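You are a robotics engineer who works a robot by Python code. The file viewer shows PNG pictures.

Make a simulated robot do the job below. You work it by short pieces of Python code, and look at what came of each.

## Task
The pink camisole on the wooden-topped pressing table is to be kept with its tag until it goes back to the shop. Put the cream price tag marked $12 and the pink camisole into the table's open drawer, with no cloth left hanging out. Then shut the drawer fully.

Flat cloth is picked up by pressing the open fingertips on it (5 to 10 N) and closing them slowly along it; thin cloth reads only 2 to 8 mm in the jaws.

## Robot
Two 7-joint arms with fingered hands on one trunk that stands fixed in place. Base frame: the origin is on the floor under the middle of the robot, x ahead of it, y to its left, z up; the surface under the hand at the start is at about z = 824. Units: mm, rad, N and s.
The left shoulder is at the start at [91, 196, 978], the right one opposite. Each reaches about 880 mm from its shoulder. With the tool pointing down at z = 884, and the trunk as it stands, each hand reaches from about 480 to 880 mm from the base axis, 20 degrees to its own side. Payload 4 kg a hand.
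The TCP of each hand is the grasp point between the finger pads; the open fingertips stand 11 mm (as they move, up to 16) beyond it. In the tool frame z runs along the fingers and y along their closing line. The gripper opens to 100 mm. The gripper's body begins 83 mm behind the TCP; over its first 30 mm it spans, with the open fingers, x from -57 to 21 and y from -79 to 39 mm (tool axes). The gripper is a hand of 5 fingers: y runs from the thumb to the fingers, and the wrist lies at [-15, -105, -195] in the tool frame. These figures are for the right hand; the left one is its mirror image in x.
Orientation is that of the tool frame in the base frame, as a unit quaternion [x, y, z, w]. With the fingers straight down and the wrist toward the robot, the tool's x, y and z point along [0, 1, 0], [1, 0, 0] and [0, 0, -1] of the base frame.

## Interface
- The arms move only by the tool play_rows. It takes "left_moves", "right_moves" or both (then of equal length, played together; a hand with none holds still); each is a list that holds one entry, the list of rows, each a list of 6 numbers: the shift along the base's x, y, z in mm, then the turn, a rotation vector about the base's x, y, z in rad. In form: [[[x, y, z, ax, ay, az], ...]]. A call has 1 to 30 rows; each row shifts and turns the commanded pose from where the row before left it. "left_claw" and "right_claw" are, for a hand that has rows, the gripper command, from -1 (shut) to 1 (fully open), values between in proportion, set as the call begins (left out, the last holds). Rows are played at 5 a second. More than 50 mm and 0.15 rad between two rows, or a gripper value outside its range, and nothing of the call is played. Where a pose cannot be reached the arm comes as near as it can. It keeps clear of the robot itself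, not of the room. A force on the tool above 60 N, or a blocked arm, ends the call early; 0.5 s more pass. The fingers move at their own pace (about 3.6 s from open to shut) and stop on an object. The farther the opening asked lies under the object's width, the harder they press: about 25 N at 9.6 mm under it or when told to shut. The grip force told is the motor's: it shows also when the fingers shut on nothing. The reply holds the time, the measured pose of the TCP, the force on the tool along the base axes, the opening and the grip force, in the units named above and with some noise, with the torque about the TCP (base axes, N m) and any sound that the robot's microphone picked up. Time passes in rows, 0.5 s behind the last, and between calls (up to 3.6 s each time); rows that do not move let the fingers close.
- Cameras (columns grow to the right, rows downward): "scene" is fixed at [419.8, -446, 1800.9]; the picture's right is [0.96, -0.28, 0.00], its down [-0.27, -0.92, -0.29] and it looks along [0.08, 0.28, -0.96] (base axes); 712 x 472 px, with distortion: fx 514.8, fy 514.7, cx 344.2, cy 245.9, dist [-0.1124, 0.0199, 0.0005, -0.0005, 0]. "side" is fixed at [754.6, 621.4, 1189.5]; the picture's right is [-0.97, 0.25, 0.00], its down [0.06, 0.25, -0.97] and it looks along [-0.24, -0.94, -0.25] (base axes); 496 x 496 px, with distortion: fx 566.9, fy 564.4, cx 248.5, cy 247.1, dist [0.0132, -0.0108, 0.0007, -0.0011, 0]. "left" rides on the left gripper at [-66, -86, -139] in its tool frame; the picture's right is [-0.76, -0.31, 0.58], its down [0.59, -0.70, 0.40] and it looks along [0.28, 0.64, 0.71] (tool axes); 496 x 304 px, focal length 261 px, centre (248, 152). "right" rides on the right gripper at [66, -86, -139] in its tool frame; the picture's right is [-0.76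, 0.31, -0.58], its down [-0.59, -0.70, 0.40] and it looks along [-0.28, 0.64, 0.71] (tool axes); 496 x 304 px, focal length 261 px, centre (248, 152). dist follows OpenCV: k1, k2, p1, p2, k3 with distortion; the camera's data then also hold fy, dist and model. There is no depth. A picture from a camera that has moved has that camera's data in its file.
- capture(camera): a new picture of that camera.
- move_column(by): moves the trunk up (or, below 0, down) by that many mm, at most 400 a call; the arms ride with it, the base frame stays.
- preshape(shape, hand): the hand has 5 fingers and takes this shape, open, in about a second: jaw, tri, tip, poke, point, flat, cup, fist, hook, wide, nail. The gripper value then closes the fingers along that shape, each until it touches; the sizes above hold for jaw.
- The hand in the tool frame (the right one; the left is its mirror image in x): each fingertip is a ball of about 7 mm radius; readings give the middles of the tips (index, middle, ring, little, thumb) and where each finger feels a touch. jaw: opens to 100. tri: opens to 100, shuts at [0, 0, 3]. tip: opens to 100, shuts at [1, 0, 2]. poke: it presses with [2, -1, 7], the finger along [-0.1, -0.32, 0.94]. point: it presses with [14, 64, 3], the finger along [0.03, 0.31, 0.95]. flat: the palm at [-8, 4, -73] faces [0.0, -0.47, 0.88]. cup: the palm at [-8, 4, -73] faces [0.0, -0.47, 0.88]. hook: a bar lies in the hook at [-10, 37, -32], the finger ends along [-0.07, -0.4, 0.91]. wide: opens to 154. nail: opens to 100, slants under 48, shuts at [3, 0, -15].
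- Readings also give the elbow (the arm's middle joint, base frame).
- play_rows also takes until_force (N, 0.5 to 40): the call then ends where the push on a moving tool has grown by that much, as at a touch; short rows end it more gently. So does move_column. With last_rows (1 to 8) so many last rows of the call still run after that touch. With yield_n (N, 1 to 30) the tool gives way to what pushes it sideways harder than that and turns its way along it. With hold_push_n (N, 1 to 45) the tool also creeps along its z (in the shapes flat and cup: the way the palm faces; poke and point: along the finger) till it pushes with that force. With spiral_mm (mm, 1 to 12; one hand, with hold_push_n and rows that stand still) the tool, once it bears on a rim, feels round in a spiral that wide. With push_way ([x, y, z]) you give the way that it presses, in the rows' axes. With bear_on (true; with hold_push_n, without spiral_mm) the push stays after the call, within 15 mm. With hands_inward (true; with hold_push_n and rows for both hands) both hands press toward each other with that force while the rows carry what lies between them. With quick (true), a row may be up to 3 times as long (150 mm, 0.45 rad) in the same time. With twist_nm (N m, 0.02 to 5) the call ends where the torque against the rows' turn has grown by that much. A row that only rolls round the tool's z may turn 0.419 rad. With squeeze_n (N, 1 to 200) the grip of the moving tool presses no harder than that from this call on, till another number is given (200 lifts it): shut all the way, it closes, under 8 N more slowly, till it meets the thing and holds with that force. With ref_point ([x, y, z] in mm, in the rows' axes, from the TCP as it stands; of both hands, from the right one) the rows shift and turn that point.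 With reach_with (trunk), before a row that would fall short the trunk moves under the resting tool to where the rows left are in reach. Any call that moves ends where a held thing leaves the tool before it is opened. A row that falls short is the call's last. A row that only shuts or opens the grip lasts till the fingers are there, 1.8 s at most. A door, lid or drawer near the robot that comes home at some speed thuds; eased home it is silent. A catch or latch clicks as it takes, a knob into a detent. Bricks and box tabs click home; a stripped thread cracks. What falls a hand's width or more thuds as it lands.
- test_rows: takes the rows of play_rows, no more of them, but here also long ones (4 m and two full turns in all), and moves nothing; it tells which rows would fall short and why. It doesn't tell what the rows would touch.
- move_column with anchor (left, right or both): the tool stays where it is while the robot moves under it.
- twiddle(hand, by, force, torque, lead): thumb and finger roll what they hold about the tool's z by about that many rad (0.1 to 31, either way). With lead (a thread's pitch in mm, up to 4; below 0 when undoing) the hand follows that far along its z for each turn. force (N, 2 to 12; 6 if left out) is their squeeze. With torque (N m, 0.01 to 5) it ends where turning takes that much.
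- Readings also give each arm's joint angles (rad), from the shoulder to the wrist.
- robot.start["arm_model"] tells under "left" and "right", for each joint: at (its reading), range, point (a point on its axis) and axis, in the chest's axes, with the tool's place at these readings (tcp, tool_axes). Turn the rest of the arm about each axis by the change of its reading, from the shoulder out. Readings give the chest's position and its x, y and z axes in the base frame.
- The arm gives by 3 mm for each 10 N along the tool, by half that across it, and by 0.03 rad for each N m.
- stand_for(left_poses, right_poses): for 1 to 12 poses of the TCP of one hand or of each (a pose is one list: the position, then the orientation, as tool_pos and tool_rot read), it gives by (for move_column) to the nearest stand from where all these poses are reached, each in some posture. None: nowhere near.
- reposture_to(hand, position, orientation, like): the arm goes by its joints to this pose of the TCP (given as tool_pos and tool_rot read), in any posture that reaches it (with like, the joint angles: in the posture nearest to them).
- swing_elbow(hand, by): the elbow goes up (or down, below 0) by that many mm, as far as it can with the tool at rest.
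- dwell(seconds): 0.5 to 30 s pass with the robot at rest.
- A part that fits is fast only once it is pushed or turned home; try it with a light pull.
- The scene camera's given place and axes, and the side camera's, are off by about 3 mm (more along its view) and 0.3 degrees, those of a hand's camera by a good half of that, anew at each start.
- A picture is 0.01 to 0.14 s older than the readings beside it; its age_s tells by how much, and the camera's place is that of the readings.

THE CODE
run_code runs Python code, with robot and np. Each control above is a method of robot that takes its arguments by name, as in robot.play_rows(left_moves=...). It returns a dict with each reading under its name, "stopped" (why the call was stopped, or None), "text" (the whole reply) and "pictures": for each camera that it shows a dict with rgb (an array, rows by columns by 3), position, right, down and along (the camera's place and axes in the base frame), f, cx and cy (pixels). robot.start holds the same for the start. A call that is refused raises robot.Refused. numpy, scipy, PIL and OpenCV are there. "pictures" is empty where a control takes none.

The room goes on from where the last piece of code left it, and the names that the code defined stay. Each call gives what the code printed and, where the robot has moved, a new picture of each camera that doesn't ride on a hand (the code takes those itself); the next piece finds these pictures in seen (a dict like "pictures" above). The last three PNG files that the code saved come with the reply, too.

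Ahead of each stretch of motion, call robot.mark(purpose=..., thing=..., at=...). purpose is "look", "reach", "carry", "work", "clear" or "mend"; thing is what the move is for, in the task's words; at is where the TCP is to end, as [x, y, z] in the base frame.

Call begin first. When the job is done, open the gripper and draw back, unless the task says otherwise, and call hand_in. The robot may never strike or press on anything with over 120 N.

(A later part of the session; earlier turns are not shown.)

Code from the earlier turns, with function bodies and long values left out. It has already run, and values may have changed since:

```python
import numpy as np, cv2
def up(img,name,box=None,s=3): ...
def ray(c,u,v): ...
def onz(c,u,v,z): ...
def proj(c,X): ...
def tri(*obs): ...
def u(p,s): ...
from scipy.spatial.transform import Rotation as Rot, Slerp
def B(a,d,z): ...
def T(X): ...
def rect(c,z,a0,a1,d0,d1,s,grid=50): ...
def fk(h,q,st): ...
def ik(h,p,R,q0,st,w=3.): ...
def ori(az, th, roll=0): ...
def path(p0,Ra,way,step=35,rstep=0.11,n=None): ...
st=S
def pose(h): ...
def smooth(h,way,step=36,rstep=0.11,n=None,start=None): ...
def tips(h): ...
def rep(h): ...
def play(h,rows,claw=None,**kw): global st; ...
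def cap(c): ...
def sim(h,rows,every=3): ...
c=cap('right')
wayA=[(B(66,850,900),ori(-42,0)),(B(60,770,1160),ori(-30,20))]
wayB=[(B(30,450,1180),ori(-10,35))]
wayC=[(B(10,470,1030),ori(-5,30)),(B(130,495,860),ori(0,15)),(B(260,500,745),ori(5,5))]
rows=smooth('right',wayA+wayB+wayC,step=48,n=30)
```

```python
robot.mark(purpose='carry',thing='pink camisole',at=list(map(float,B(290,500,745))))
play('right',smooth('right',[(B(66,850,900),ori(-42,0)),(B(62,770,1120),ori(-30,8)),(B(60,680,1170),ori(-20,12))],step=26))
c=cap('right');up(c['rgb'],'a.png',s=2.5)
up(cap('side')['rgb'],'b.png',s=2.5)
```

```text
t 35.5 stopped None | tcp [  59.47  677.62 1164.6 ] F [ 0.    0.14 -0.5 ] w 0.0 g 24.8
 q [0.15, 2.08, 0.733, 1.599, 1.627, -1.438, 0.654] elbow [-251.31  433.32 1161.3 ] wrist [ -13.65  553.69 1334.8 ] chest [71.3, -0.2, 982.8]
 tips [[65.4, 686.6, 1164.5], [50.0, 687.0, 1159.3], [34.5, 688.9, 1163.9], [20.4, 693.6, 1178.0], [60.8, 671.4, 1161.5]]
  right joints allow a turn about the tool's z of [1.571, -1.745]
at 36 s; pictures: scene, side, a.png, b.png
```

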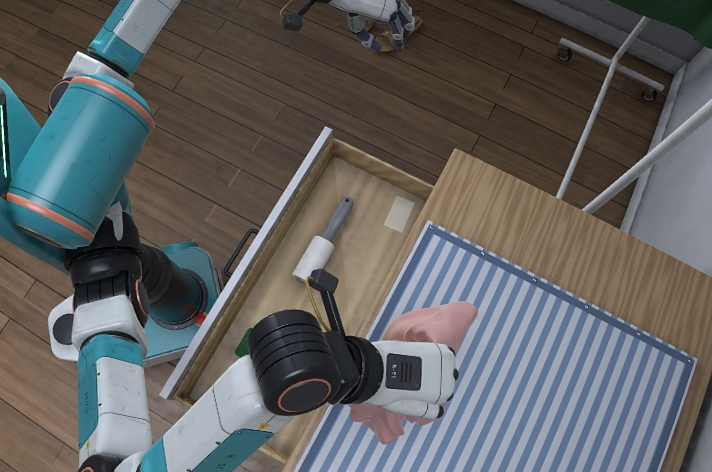

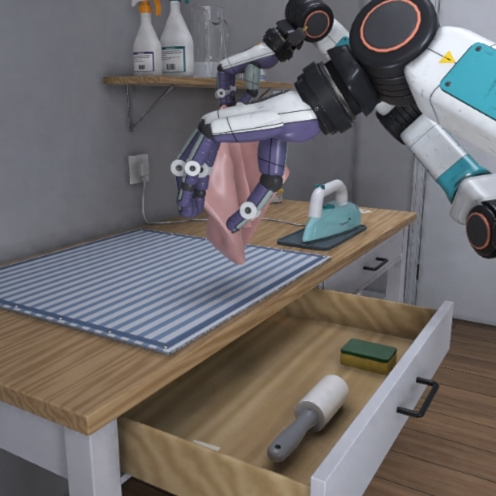

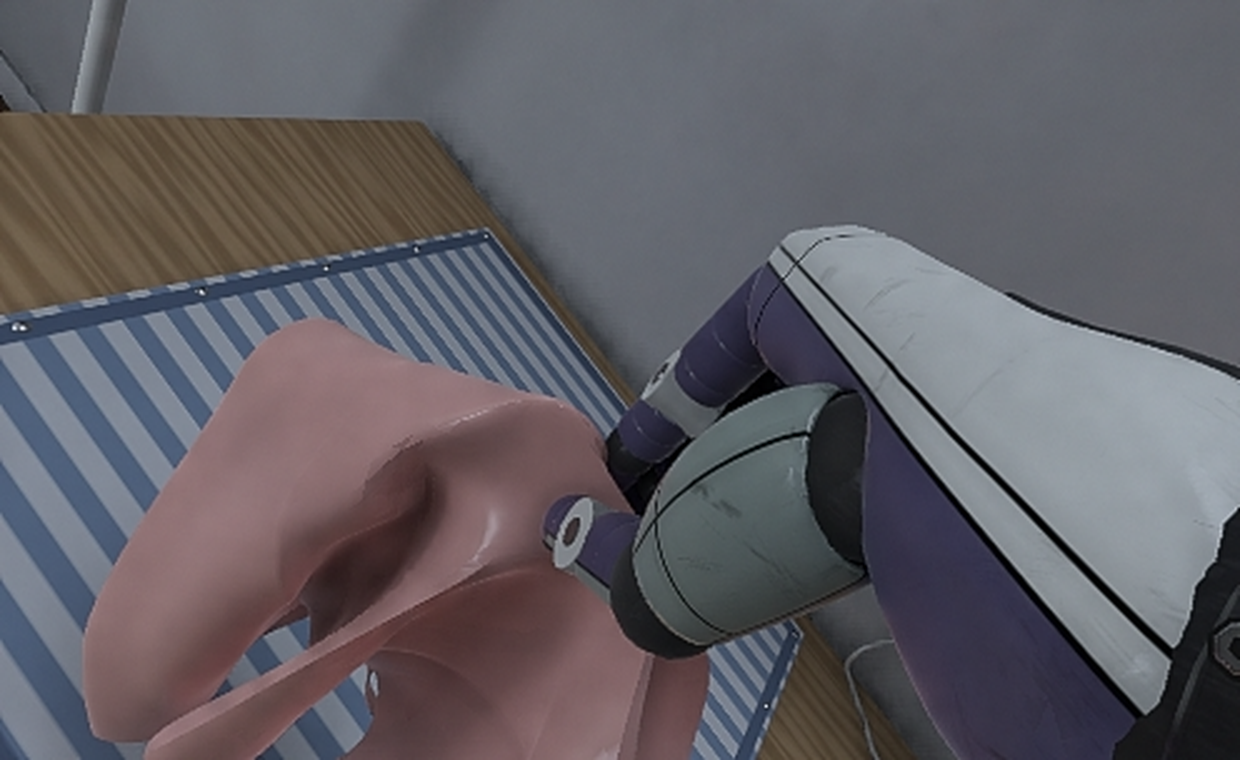

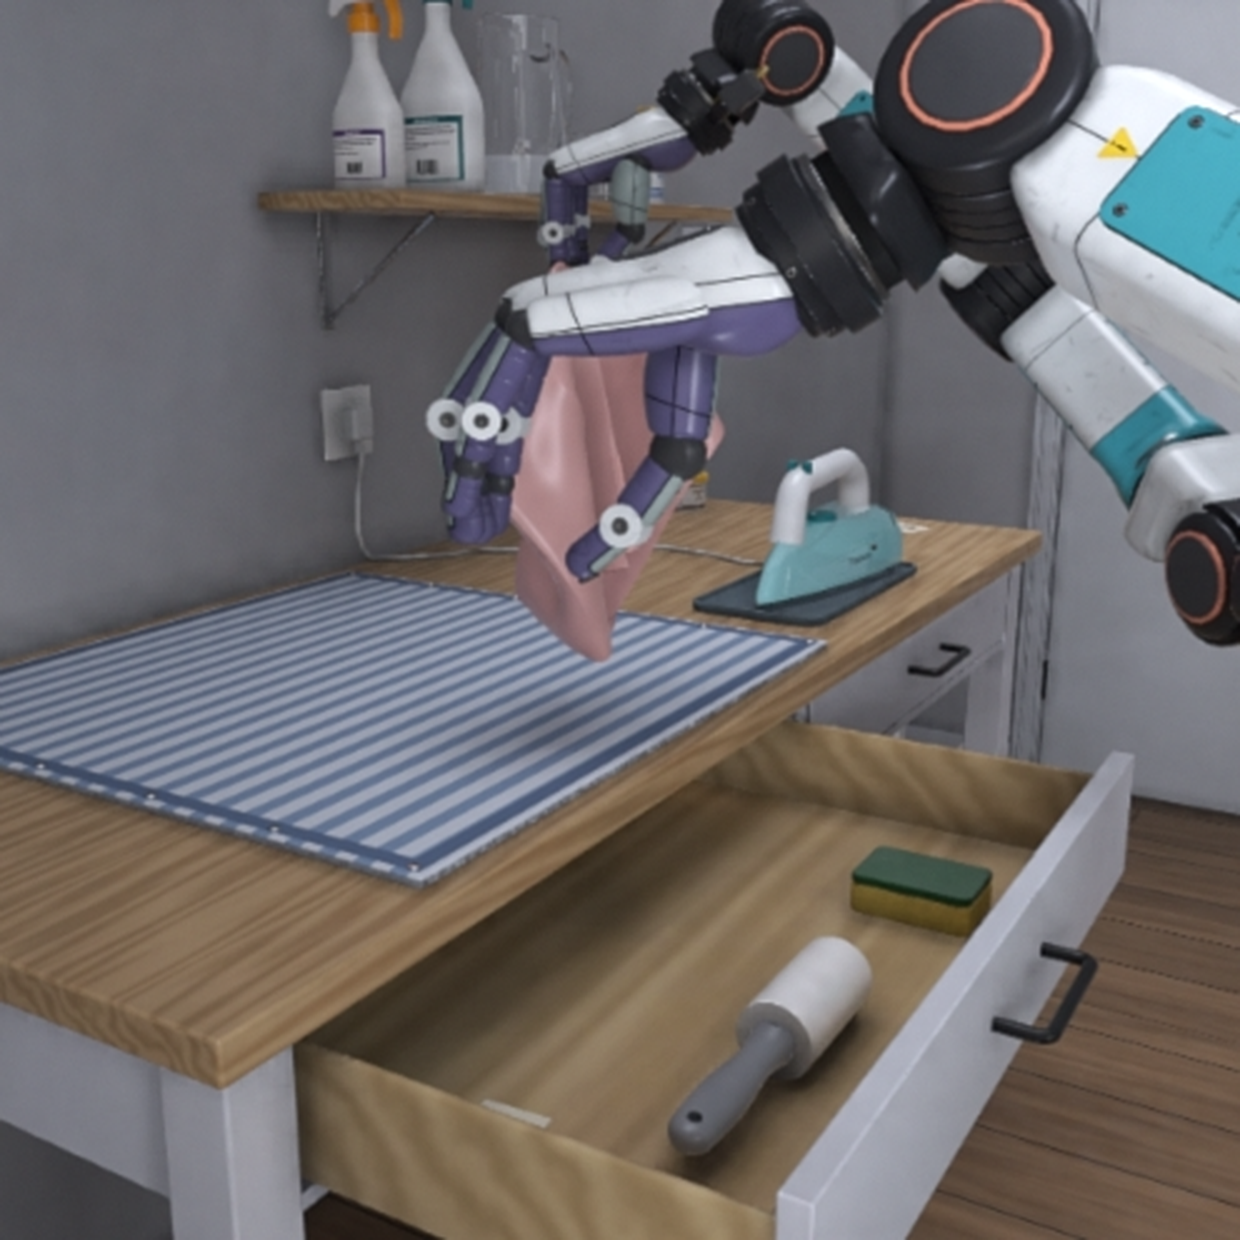

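```python
rows=smooth('right',[(B(62,520,1160),ori(-5,14)),(B(64,478,1110),ori(3,11)),(B(66,478,1010),ori(8,3))],step=26)
t=robot.test_rows(right_moves=[rows])['text'];print(t)
if 'every row is in reach' in t:
    play('right',rows)
c=cap('right');up(c['rgb'],'a.png',s=2.5)
up(cap('side')['rgb'],'b.png',s=2.5)
```

```text
every row is in reach
right fingertips at the last pose, as now bent (base frame): [[396.0, -290.0, 1010.0], [392.0, -304.0, 1005.0], [390.0, -319.0, 1010.0], [394.0, -335.0, 1024.0], [380.0, -289.0, 1009.0]]
t 40.8 stopped None | tcp [  67.88  478.15 1009.1 ] F [-0.42 -0.14 -0.4 ] w 0.0 g 25.4
 q [0.346, 1.66, 0.74, 2.346, 1.789, -1.555, 0.726] elbow [-302.08  455.8  1031.  ] wrist [ -34.64  421.05 1198.44] chest [71.3, -0.2, 982.7]
 tips [[77.3, 483.1, 1007.5], [63.0, 489.8, 1003.1], [51.4, 500.0, 1008.3], [42.9, 512.2, 1022.3], [65.5, 470.0, 1007.3]]
  right joints allow a turn about the tool's z of [2.443, -3.491]
at 41 s; pictures: scene, side, a.png, b.png
```

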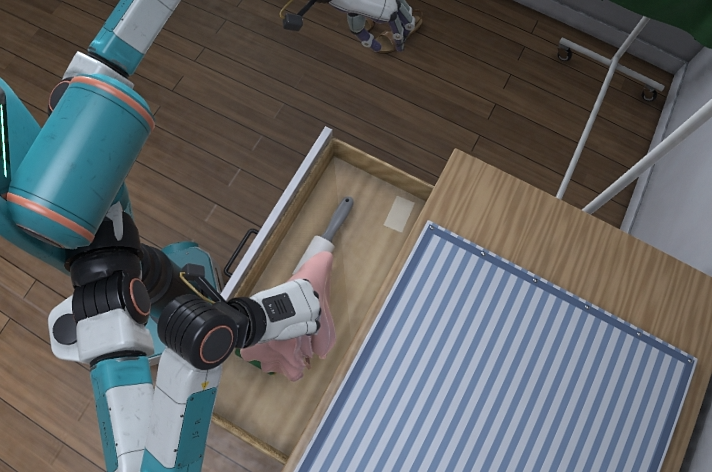

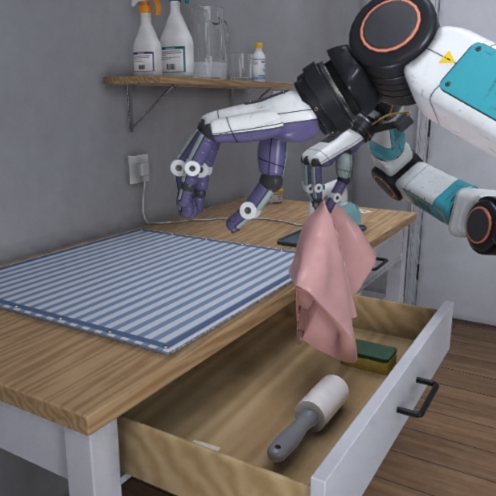

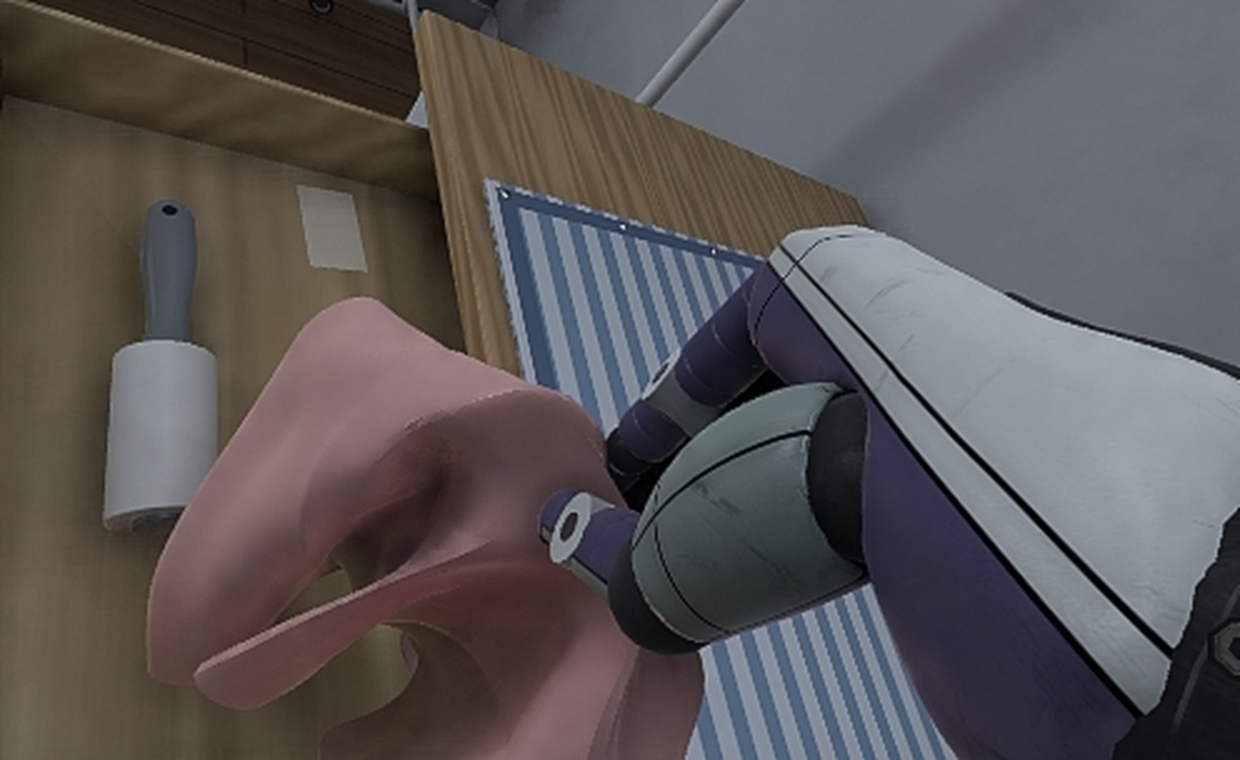

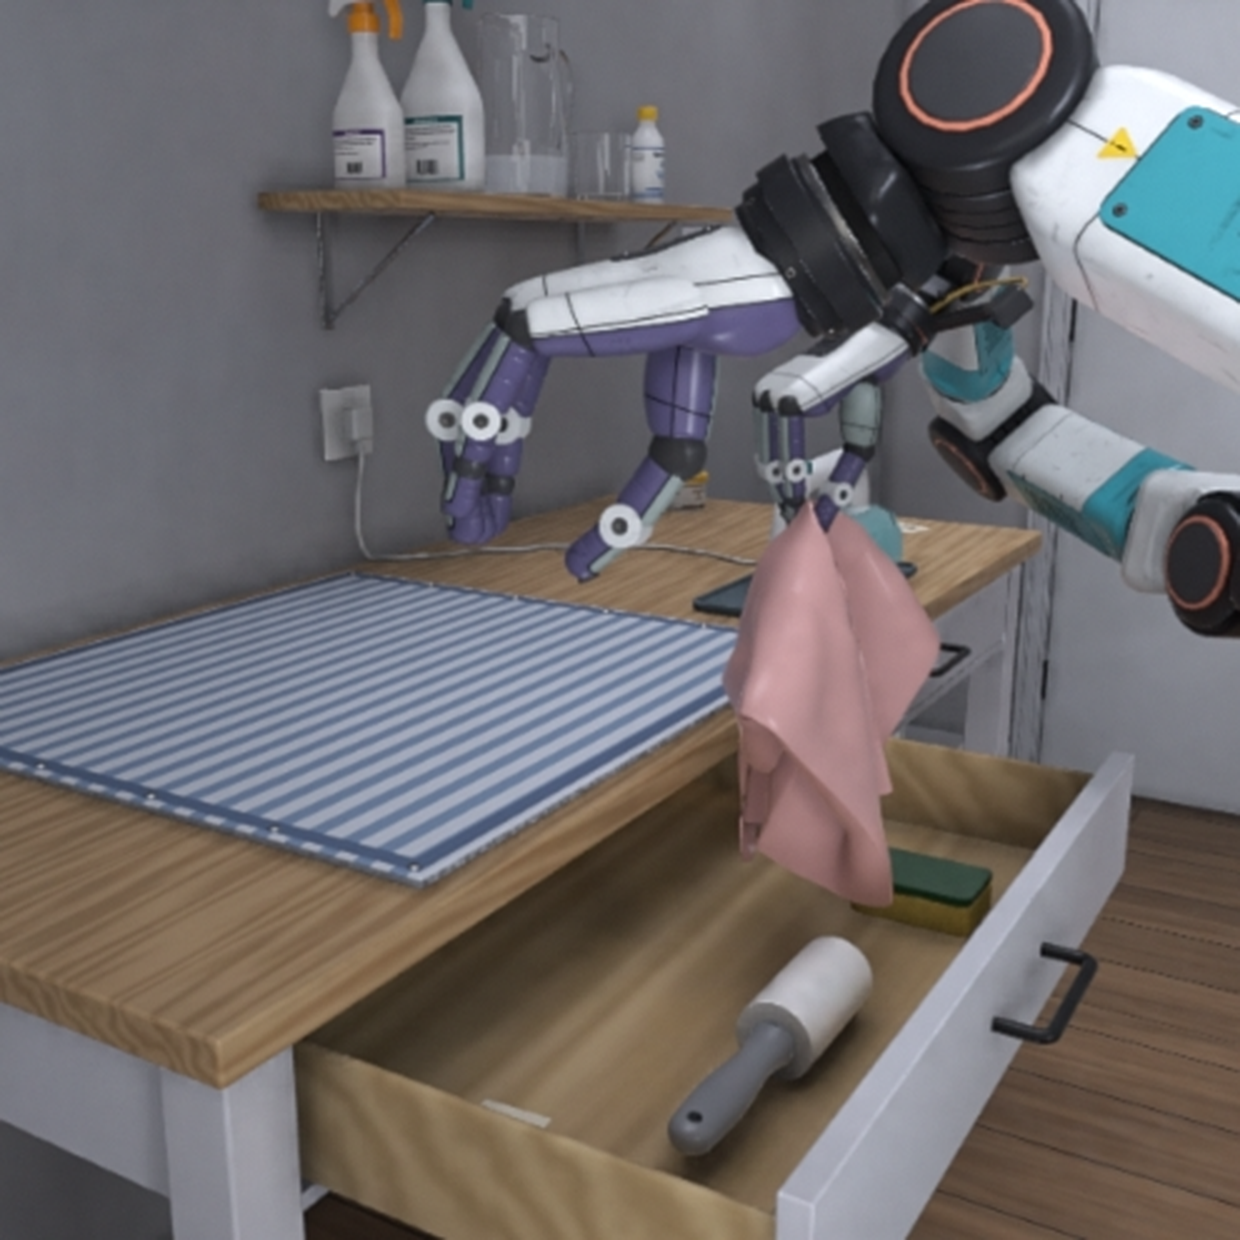

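```python
rows=smooth('right',[(B(78,492,955),ori(12,-2)),(B(150,494,855),ori(20,-6)),(B(235,493,778),ori(24,-8)),(B(292,492,735),ori(25,-8))],step=20)
t=robot.test_rows(right_moves=[rows])['text'];print(t)
if 'every row is in reach' in t:
    play('right',rows)
c=cap('right');up(c['rgb'],'a.png',s=2.5)
up(cap('side')['rgb'],'b.png',(100,230,470,496),s=3.5)
up(cap('scene')['rgb'],'c.png',(150,110,470,472),s=3)
```

```text
every row is in reach
right fingertips at the last pose, as now bent (base frame): [[563.0, -139.0, 734.0], [561.0, -154.0, 731.0], [566.0, -168.0, 736.0], [576.0, -181.0, 750.0], [546.0, -141.0, 736.0]]
t 49.7 stopped None | tcp [290.83 492.78 736.3 ] F [0.28 0.   0.3 ] w 0.0 g 25.0
 q [-0.77, 2.395, 0.749, 2.026, 1.319, -0.672, 0.937] elbow [ -58.34  524.6  1099.5 ] wrist [213.39 480.75 945.18] chest [71.6, 0.0, 982.3]
 tips [[300.8, 494.7, 732.6], [287.6, 503.3, 730.7], [280.9, 518.3, 735.7], [278.8, 533.3, 749.5], [288.2, 484.3, 735.1]]
  right joints allow a turn about the tool's z of [1.047, -1.745]
at 50 s; pictures: scene, side, a.png, b.png, c.png
```

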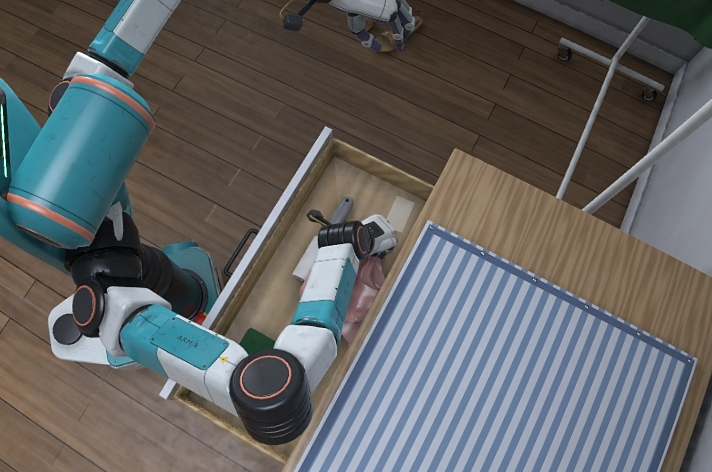

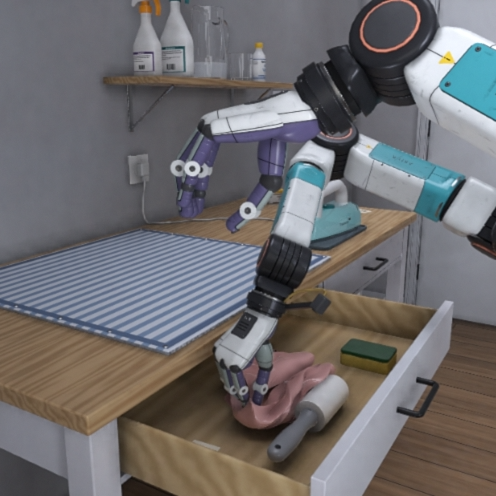

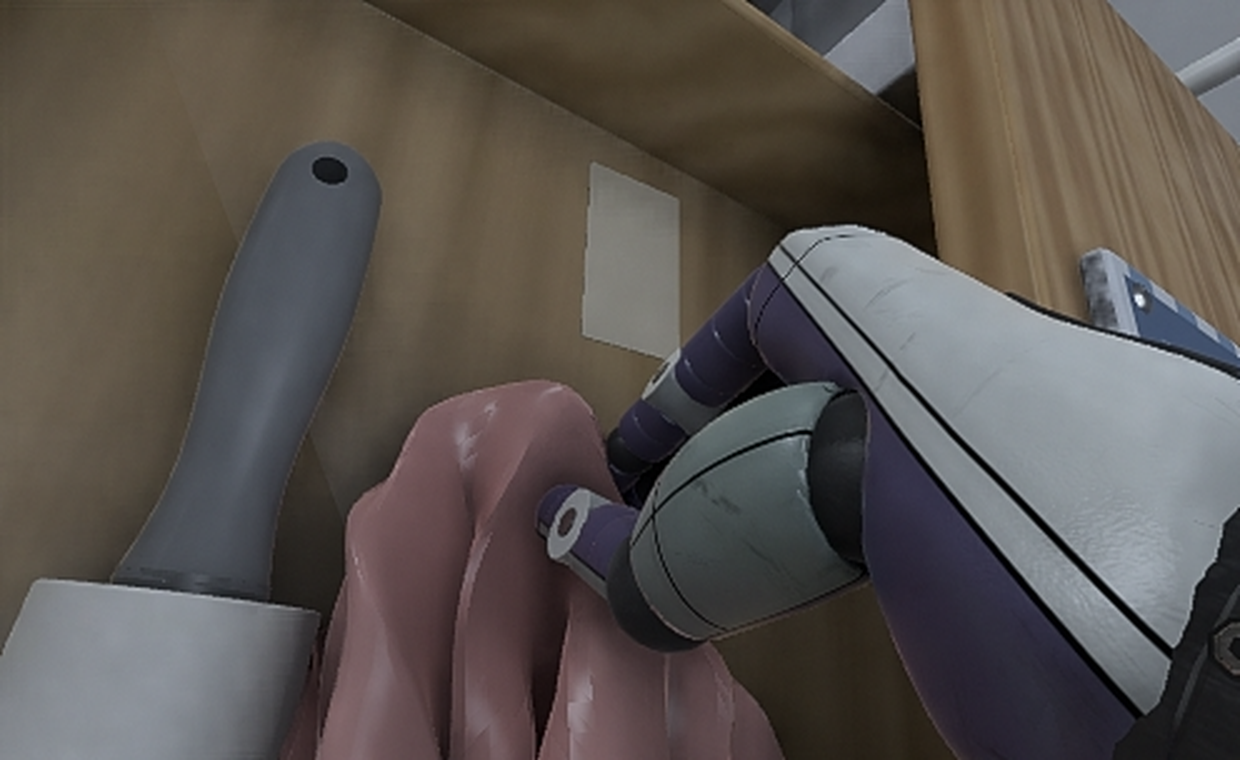

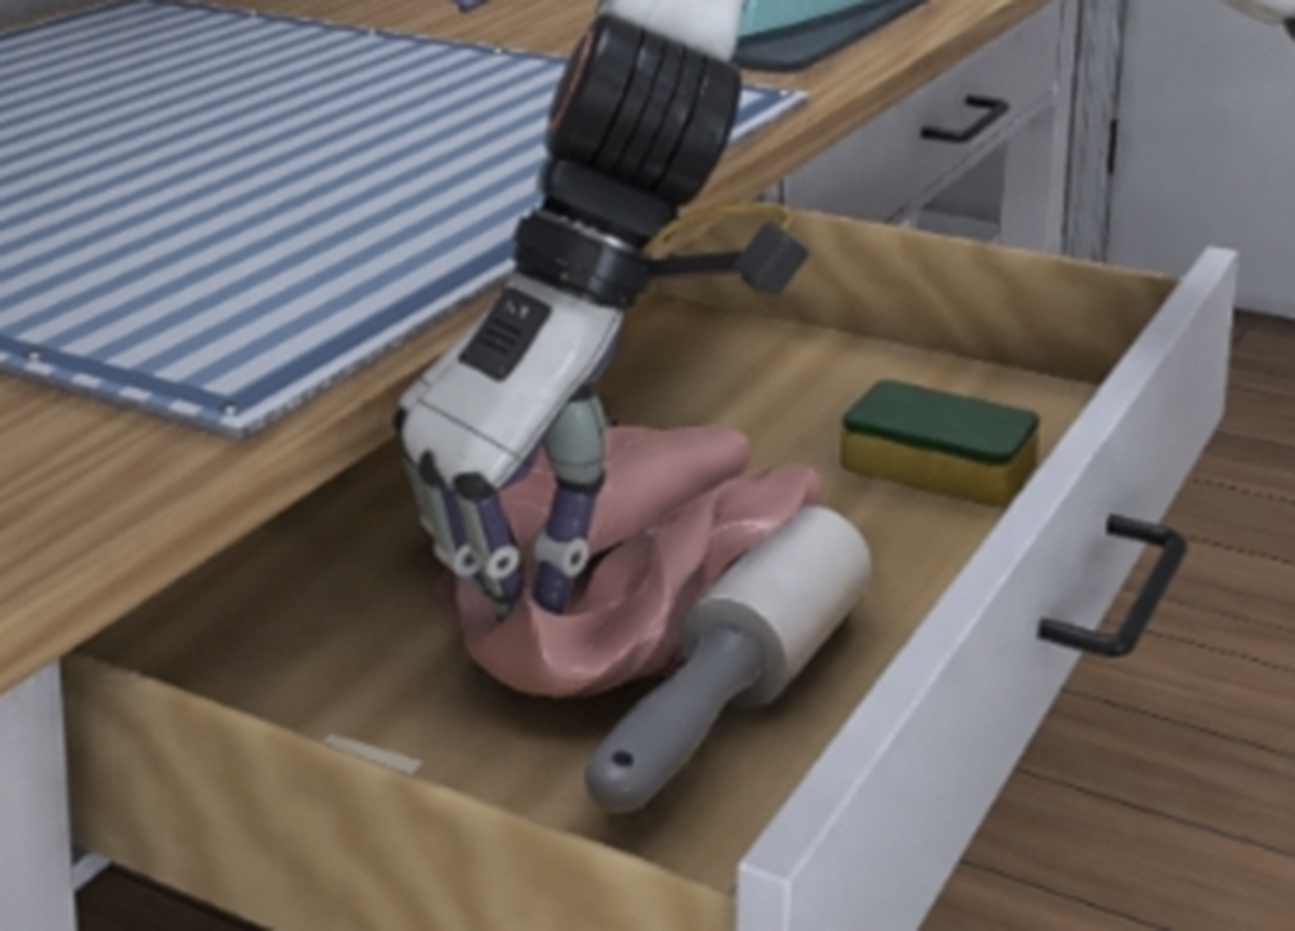

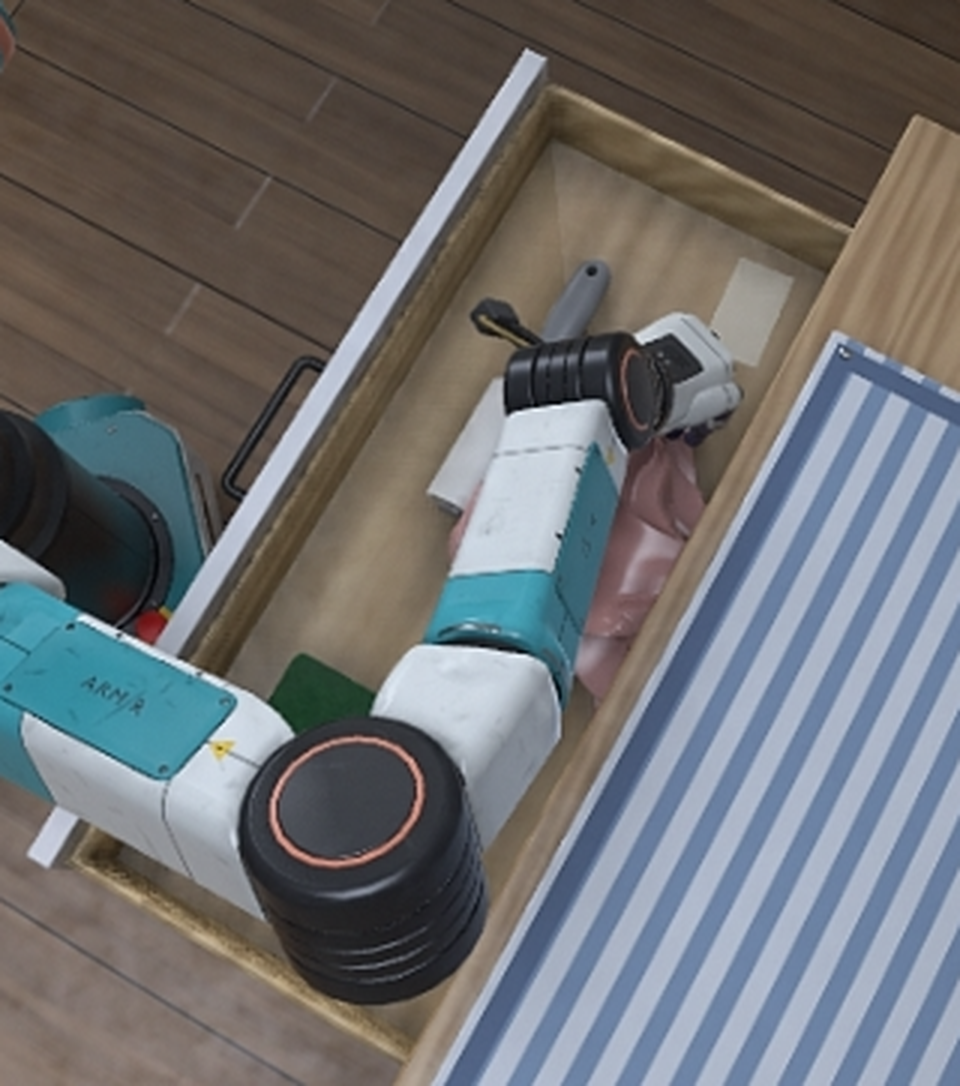

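```python
def sim2(h,rows,chest,start=None,q=None,every=3):
    p,R=start or pose(h);q=np.array(st[h+'_joint angles']) if q is None else q
    for i,r in enumerate(rows):
        p=p+r[:3];R=Rot.from_rotvec(r[3:]).as_matrix()@R
        q,e=ik(h,p,R,q,chest);_,_,pt,ax=fk(h,q,chest)
        if i%every==0 or i==len(rows)-1: print(i,T(p).round(),q,round(e,1),'el',T(pt[3]).round(),'wr',T(pt[5]).round())
def P7(p,R): return list(map(float,np.r_[p,Rot.from_matrix(R).as_quat()]))
for a,az,th in ((148,-45,30),(148,-60,35),(148,-75,45),(300,-45,55),(380,-30,50)):
    print(a,az,th,robot.stand_for(left_poses=[P7(B(a,235,722),ori(az,th)),P7(B(a,545,722),ori(az,th))])['text'])
print('no rise, front at a=380')
rows=smooth('left',[(B(540,290,900),ori(-30,40)),(B(480,245,770),ori(-30,52)),(B(380,265,722),ori(-30,55)),(B(380,575,722),ori(-30,55))],step=42)
sim2('left',rows,st)
print('rise 220, handle')
for ch in ({'chest position':[71,0,1203],'chest axes':st['chest axes']},{'chest position':[0,0,1203],'chest axes':np.eye(3)}):
    p,R=pose('left');q=np.array(st['left_joint angles'])
    for k in np.linspace(0,1,8):
        c2={'chest position':np.array(st['chest position'])*(1-k)+k*np.array(ch['chest position']),'chest axes':np.array(st['chest axes'])*(1-k)+k*np.array(ch['chest axes'])}
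        q,e=ik('left',p,R,q,c2)
    rows=smooth('left',[(B(330,240,900),ori(-38,25)),(B(160,222,760),ori(-45,30)),(B(140,230,722),ori(-45,30)),(B(140,535,722),ori(-45,30))],step=42)
    sim2('left',rows,ch,q=q);print()
```

```text
148 -45 30 by: 100.0
148 -60 35 by: 100.0
148 -75 45 by: 100.0
300 -45 55 by: 0.0
380 -30 50 by: 0.0
no rise, front at a=380
0 [ 525.  392. 1071.] [ 2.13  0.77 -1.3   1.73  1.34 -1.16  0.61] 0.0 el [ 534.  -52. 1070.] wr [ 484.  227. 1214.]
3 [539. 329. 977.] [ 1.89  1.12 -1.31  2.1   1.09 -0.82  0.72] 0.0 el [ 536. -162.  999.] wr [ 498.  141. 1088.]
6 [535. 276. 869.] [ 1.41  1.39 -1.26  2.29  0.31 -0.4   1.19] 0.1 el [ 500. -248.  950.] wr [496.  70. 940.]
9 [474. 245. 765.] [ 0.81  1.38 -1.19  2.36 -1.01 -0.57  2.09] 0.1 el [ 480. -267.  906.] wr [432.  30. 801.]
12 [380. 272. 722.] [ 0.69  1.12 -1.31  2.4  -1.09 -0.79  1.83] 0.0 el [ 471. -224.  821.] wr [338.  55. 748.]
15 [380. 358. 722.] [ 0.84  0.86 -1.32  2.24 -0.87 -0.79  1.65] 0.0 el [ 477. -143.  780.] wr [338. 141. 748.]
18 [380. 511. 722.] [ 1.04  0.47 -1.33  1.81 -0.72 -0.73  1.58] 0.0 el [459.   1. 760.] wr [338. 295. 748.]
20 [380. 575. 722.] [ 1.1   0.3  -1.32  1.58 -0.72 -0.66  1.61] 0.0 el [439.  57. 765.] wr [338. 359. 748.]
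rise 220, handle
0 [ 514.  390. 1075.] [ 1.77  0.89 -1.45  2.    0.87 -0.91  0.88] 0.0 el [ 547.  -81. 1192.] wr [ 475.  228. 1221.]
3 [ 450.  312. 1010.] [ 1.58  1.1  -1.48  2.34  0.58 -0.86  1.04] 0.0 el [ 536. -154. 1159.] wr [ 422.  143. 1152.]
6 [370. 253. 936.] [ 1.26  1.18 -1.54  2.51  0.11 -0.78  1.19] 9.6 el [ 514. -196. 1116.] wr [ 367.   82. 1067.]
9 [278. 232. 860.] [ 0.83  1.03 -1.57  2.51 -0.45 -0.86  1.27] 5.6 el [ 479. -193. 1030.] wr [281.  51. 981.]
12 [177. 222. 781.] [ 0.57  0.8  -1.69  2.32 -0.85 -0.9   1.32] 0.0 el [ 420. -178.  952.] wr [189.  35. 899.]
15 [140. 251. 722.] [ 0.52  0.63 -1.69  2.07 -0.95 -0.86  1.41] 0.0 el [ 384. -145.  914.] wr [155.  63. 838.]
18 [140. 356. 722.] [ 0.66  0.41 -1.63  1.89 -0.72 -0.83  1.33] 0.0 el [372. -57. 899.] wr [155. 167. 838.]
21 [140. 512. 722.] [ 0.84  0.06 -1.57  1.43 -0.52 -0.68  1.32] 0.0 el [332.  70. 914.] wr [155. 323. 838.]
22 [140. 535. 722.] [ 0.86 -0.   -1.55  1.33 -0.51 -0.64  1.33] 0.0 el [322.  88. 920.] wr [155. 346. 838.]

0 [ 514.  390. 1075.] [ 1.59  0.77 -1.54  1.72  0.98 -0.77  0.75] 0.0 el [ 495.  -90. 1208.] wr [ 475.  228. 1221.]
3 [ 450.  312. 1010.] [ 1.41  0.99 -1.54  2.09  0.68 -0.73  0.94] 0.0 el [ 493. -166. 1169.] wr [ 422.  143. 1152.]
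6 [370. 253. 936.] [ 1.11  1.09 -1.54  2.33  0.23 -0.72  1.13] 0.0 el [ 476. -213. 1122.] wr [ 356.   78. 1071.]
9 [278. 232. 860.] [ 0.77  0.99 -1.57  2.37 -0.25 -0.77  1.27] 0.0 el [ 449. -211. 1050.] wr [277.  50. 987.]
12 [177. 222. 781.] [ 0.48  0.79 -1.63  2.23 -0.68 -0.8   1.35] 0.0 el [ 395. -197.  969.] wr [189.  35. 899.]
15 [140. 251. 722.] [ 0.41  0.62 -1.64  1.99 -0.82 -0.75  1.43] 0.0 el [ 358. -165.  929.] wr [155.  63. 838.]
18 [140. 356. 722.] [ 0.55  0.38 -1.61  1.76 -0.62 -0.72  1.38] 0.0 el [344. -75. 921.] wr [155. 167. 838.]
21 [140. 512. 722.] [ 0.71  0.   -1.56  1.21 -0.48 -0.52  1.4 ] 0.0 el [290.  54. 943.] wr [155. 323. 838.]
22 [140. 535. 722.] [ 0.73 -0.07 -1.54  1.09 -0.49 -0.47  1.41] 0.0 el [275.  73. 949.] wr [155. 346. 838.]
at 50 s; pictures: scene, side
```

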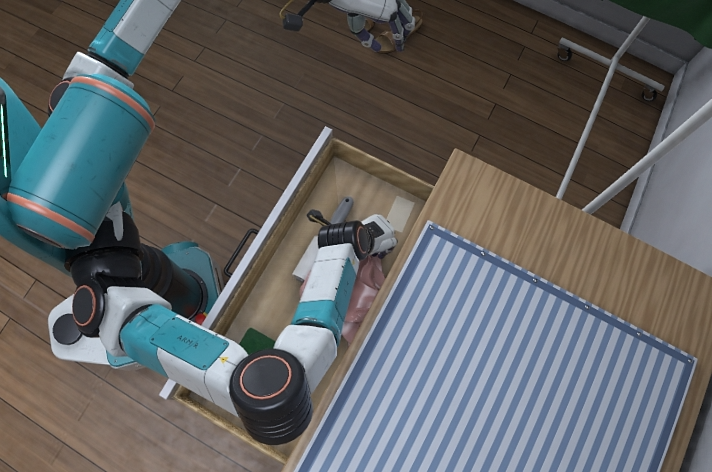

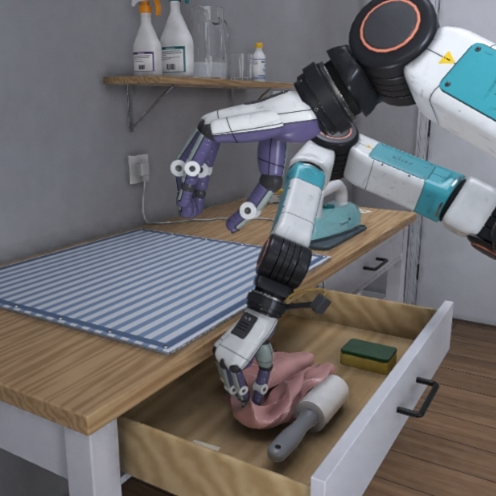

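```python
p,R=pose('right')
robot.mark(purpose='clear',thing='pink camisole',at=list(map(float,p+[0,0,275])))
play('right',[[0]*6]*7+[[0,0,z,0,0,0] for z in (4,8,14,17,12)],claw=0.0)
c=cap('right');up(c['rgb'],'a.png',s=2.5)
up(cap('side')['rgb'],'b.png',(100,230,470,496),s=3.5)
```

```text
t 53.2 stopped None | tcp [289.56 495.19 792.2 ] F [ 0.64 -0.21  0.7 ] w 51.0 g 0.0
 q [-0.651, 2.374, 0.777, 2.032, 1.508, -0.735, 0.801] elbow [ -79.76  515.62 1125.3 ] wrist [ 211.97  480.95 1000.2 ] chest [71.6, -0.1, 982.3]
 tips [[321.0, 500.8, 783.6], [314.9, 515.7, 784.2], [310.3, 530.9, 788.1], [307.8, 547.7, 800.7], [258.4, 484.9, 793.8]]
  right joints allow a turn about the tool's z of [1.222, -1.92]
at 53 s; pictures: scene, side, a.png, b.png
```

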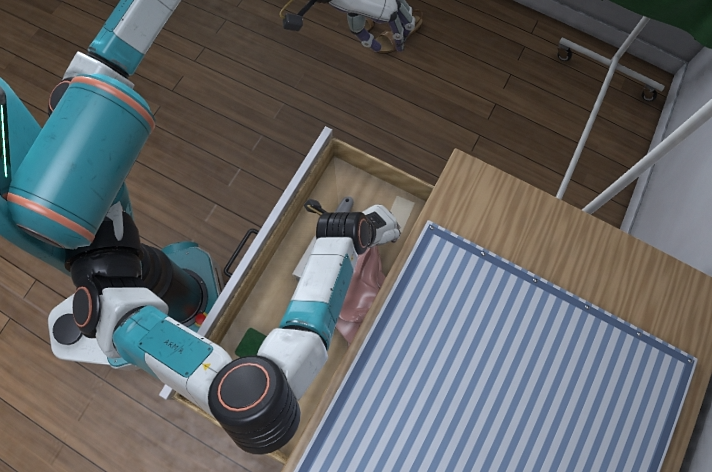

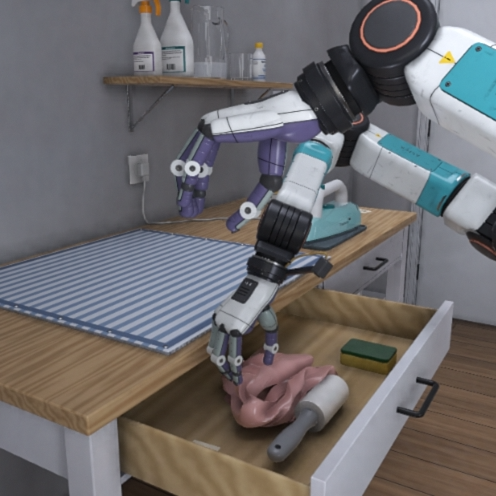

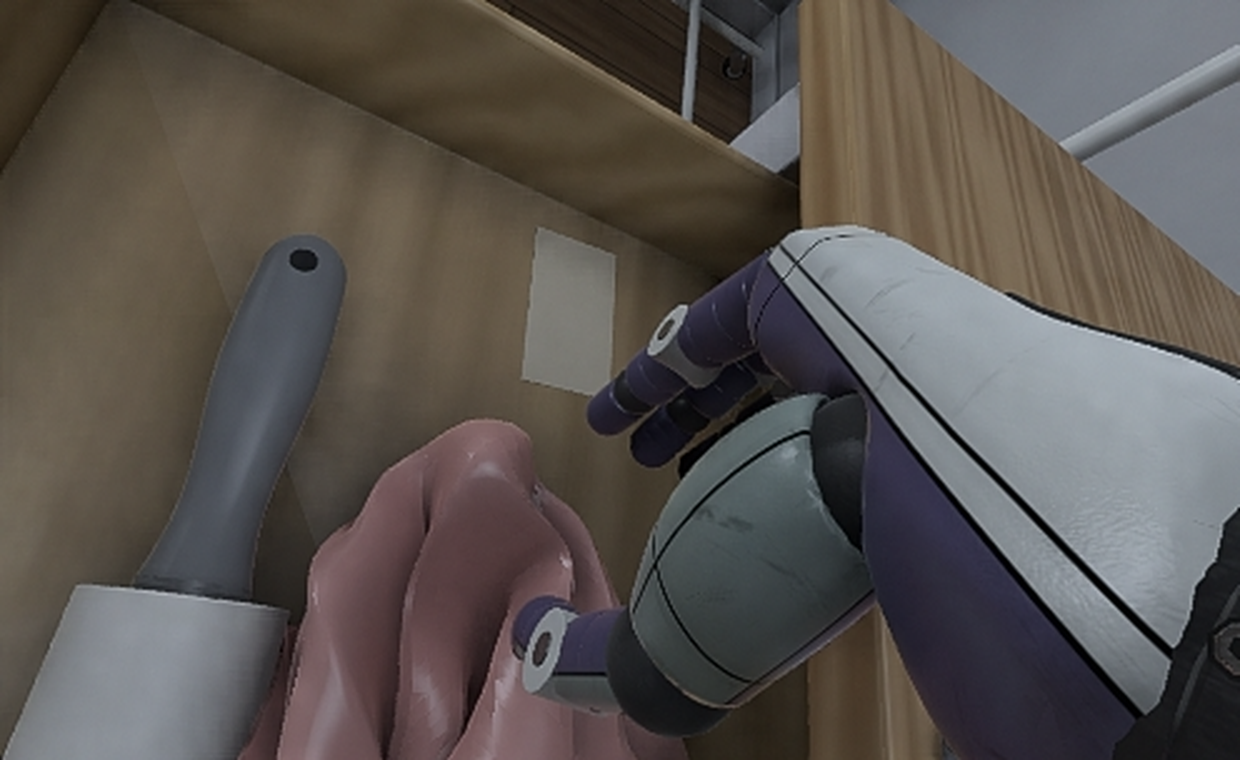

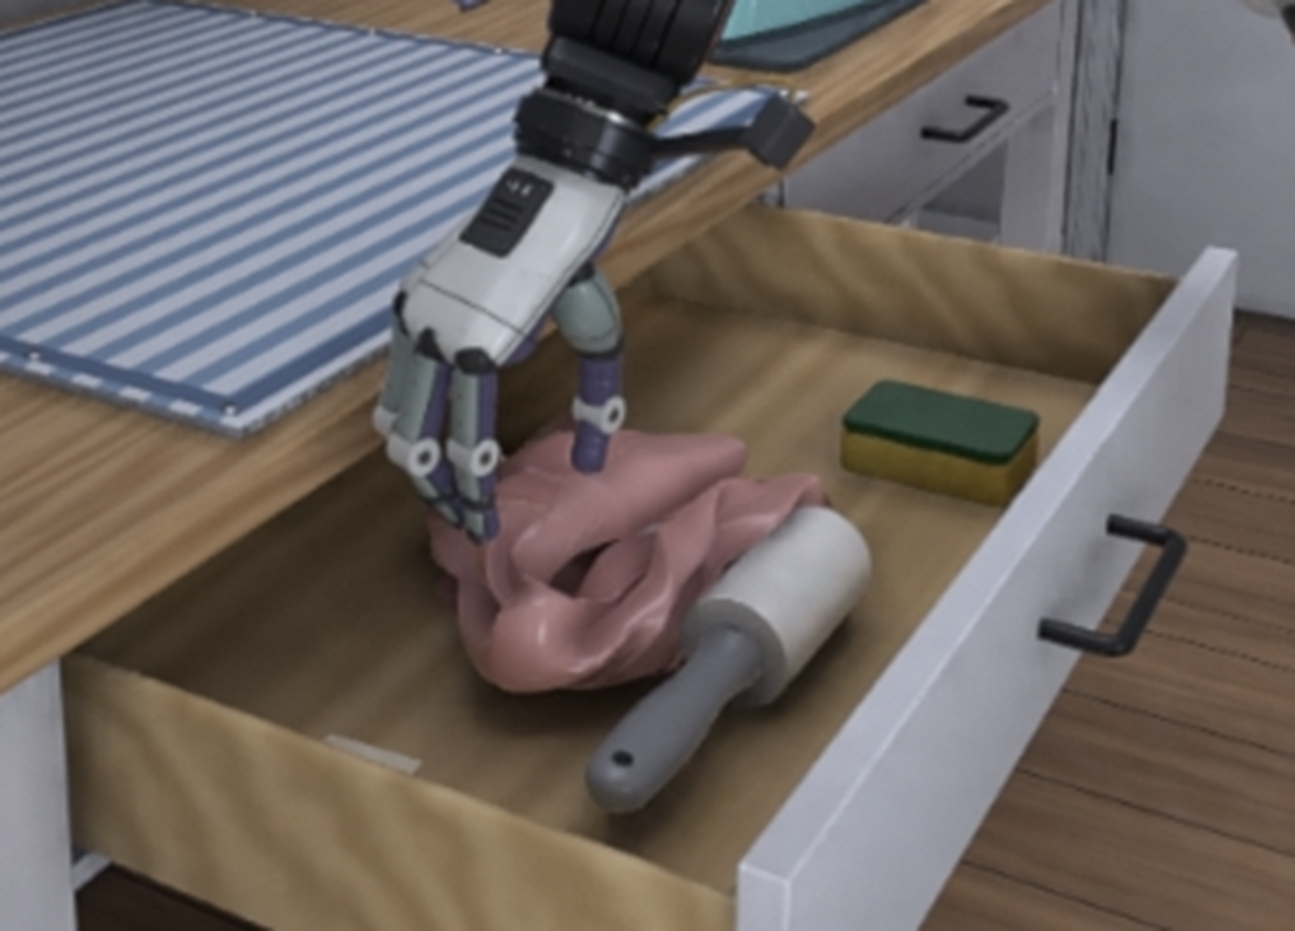

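```python
c_low=c
st=robot.move_column(by=220,anchor='left');rep('left');rep('right');print(st['chest axes'])
c=cap('right');up(c['rgb'],'a.png',s=2.5)
sd2=cap('side');sc2=cap('scene')
up(sd2['rgb'],'b.png',(190,320,390,470),s=6)
up(sc2['rgb'],'c.png',(250,180,450,380),s=5)
```

```text
t 56.9 stopped None | tcp [ 522.41  399.23 1081.5 ] F [-0.49 -0.78 -0.1 ] w 24.8 g 0.1
 q [1.655, 0.773, -1.524, 1.742, 0.977, -0.812, 0.77] elbow [ 507.42  -78.06 1207.1 ] wrist [ 479.31  239.52 1228.76] chest [18.2, -0.9, 1201.5]
 tips [[523.2, 420.7, 1084.0], [539.5, 414.8, 1084.1], [555.4, 408.7, 1087.9], [568.5, 401.1, 1100.1], [515.4, 381.9, 1071.2]]
t 56.9 stopped None | tcp [ 291.26  494.48 1011.7 ] F [-0.57  0.28  0.4 ] w 51.0 g 0.1
 q [-0.831, 2.532, 0.668, 1.822, 1.717, -0.597, 0.627] elbow [ -69.86  462.31 1362.9 ] wrist [ 212.29  481.25 1219.15] chest [18.2, -0.9, 1201.5]
 tips [[322.6, 500.2, 1003.0], [316.5, 515.1, 1003.7], [311.9, 530.3, 1007.6], [309.4, 547.0, 1020.3], [260.1, 484.1, 1013.4]]
[[0.9983, -0.0002, -0.0589], [0.0002, 1.0, 0.0], [0.0589, 0.0, 0.9983]]
at 57 s; pictures: scene, side, a.png, b.png, c.png
```

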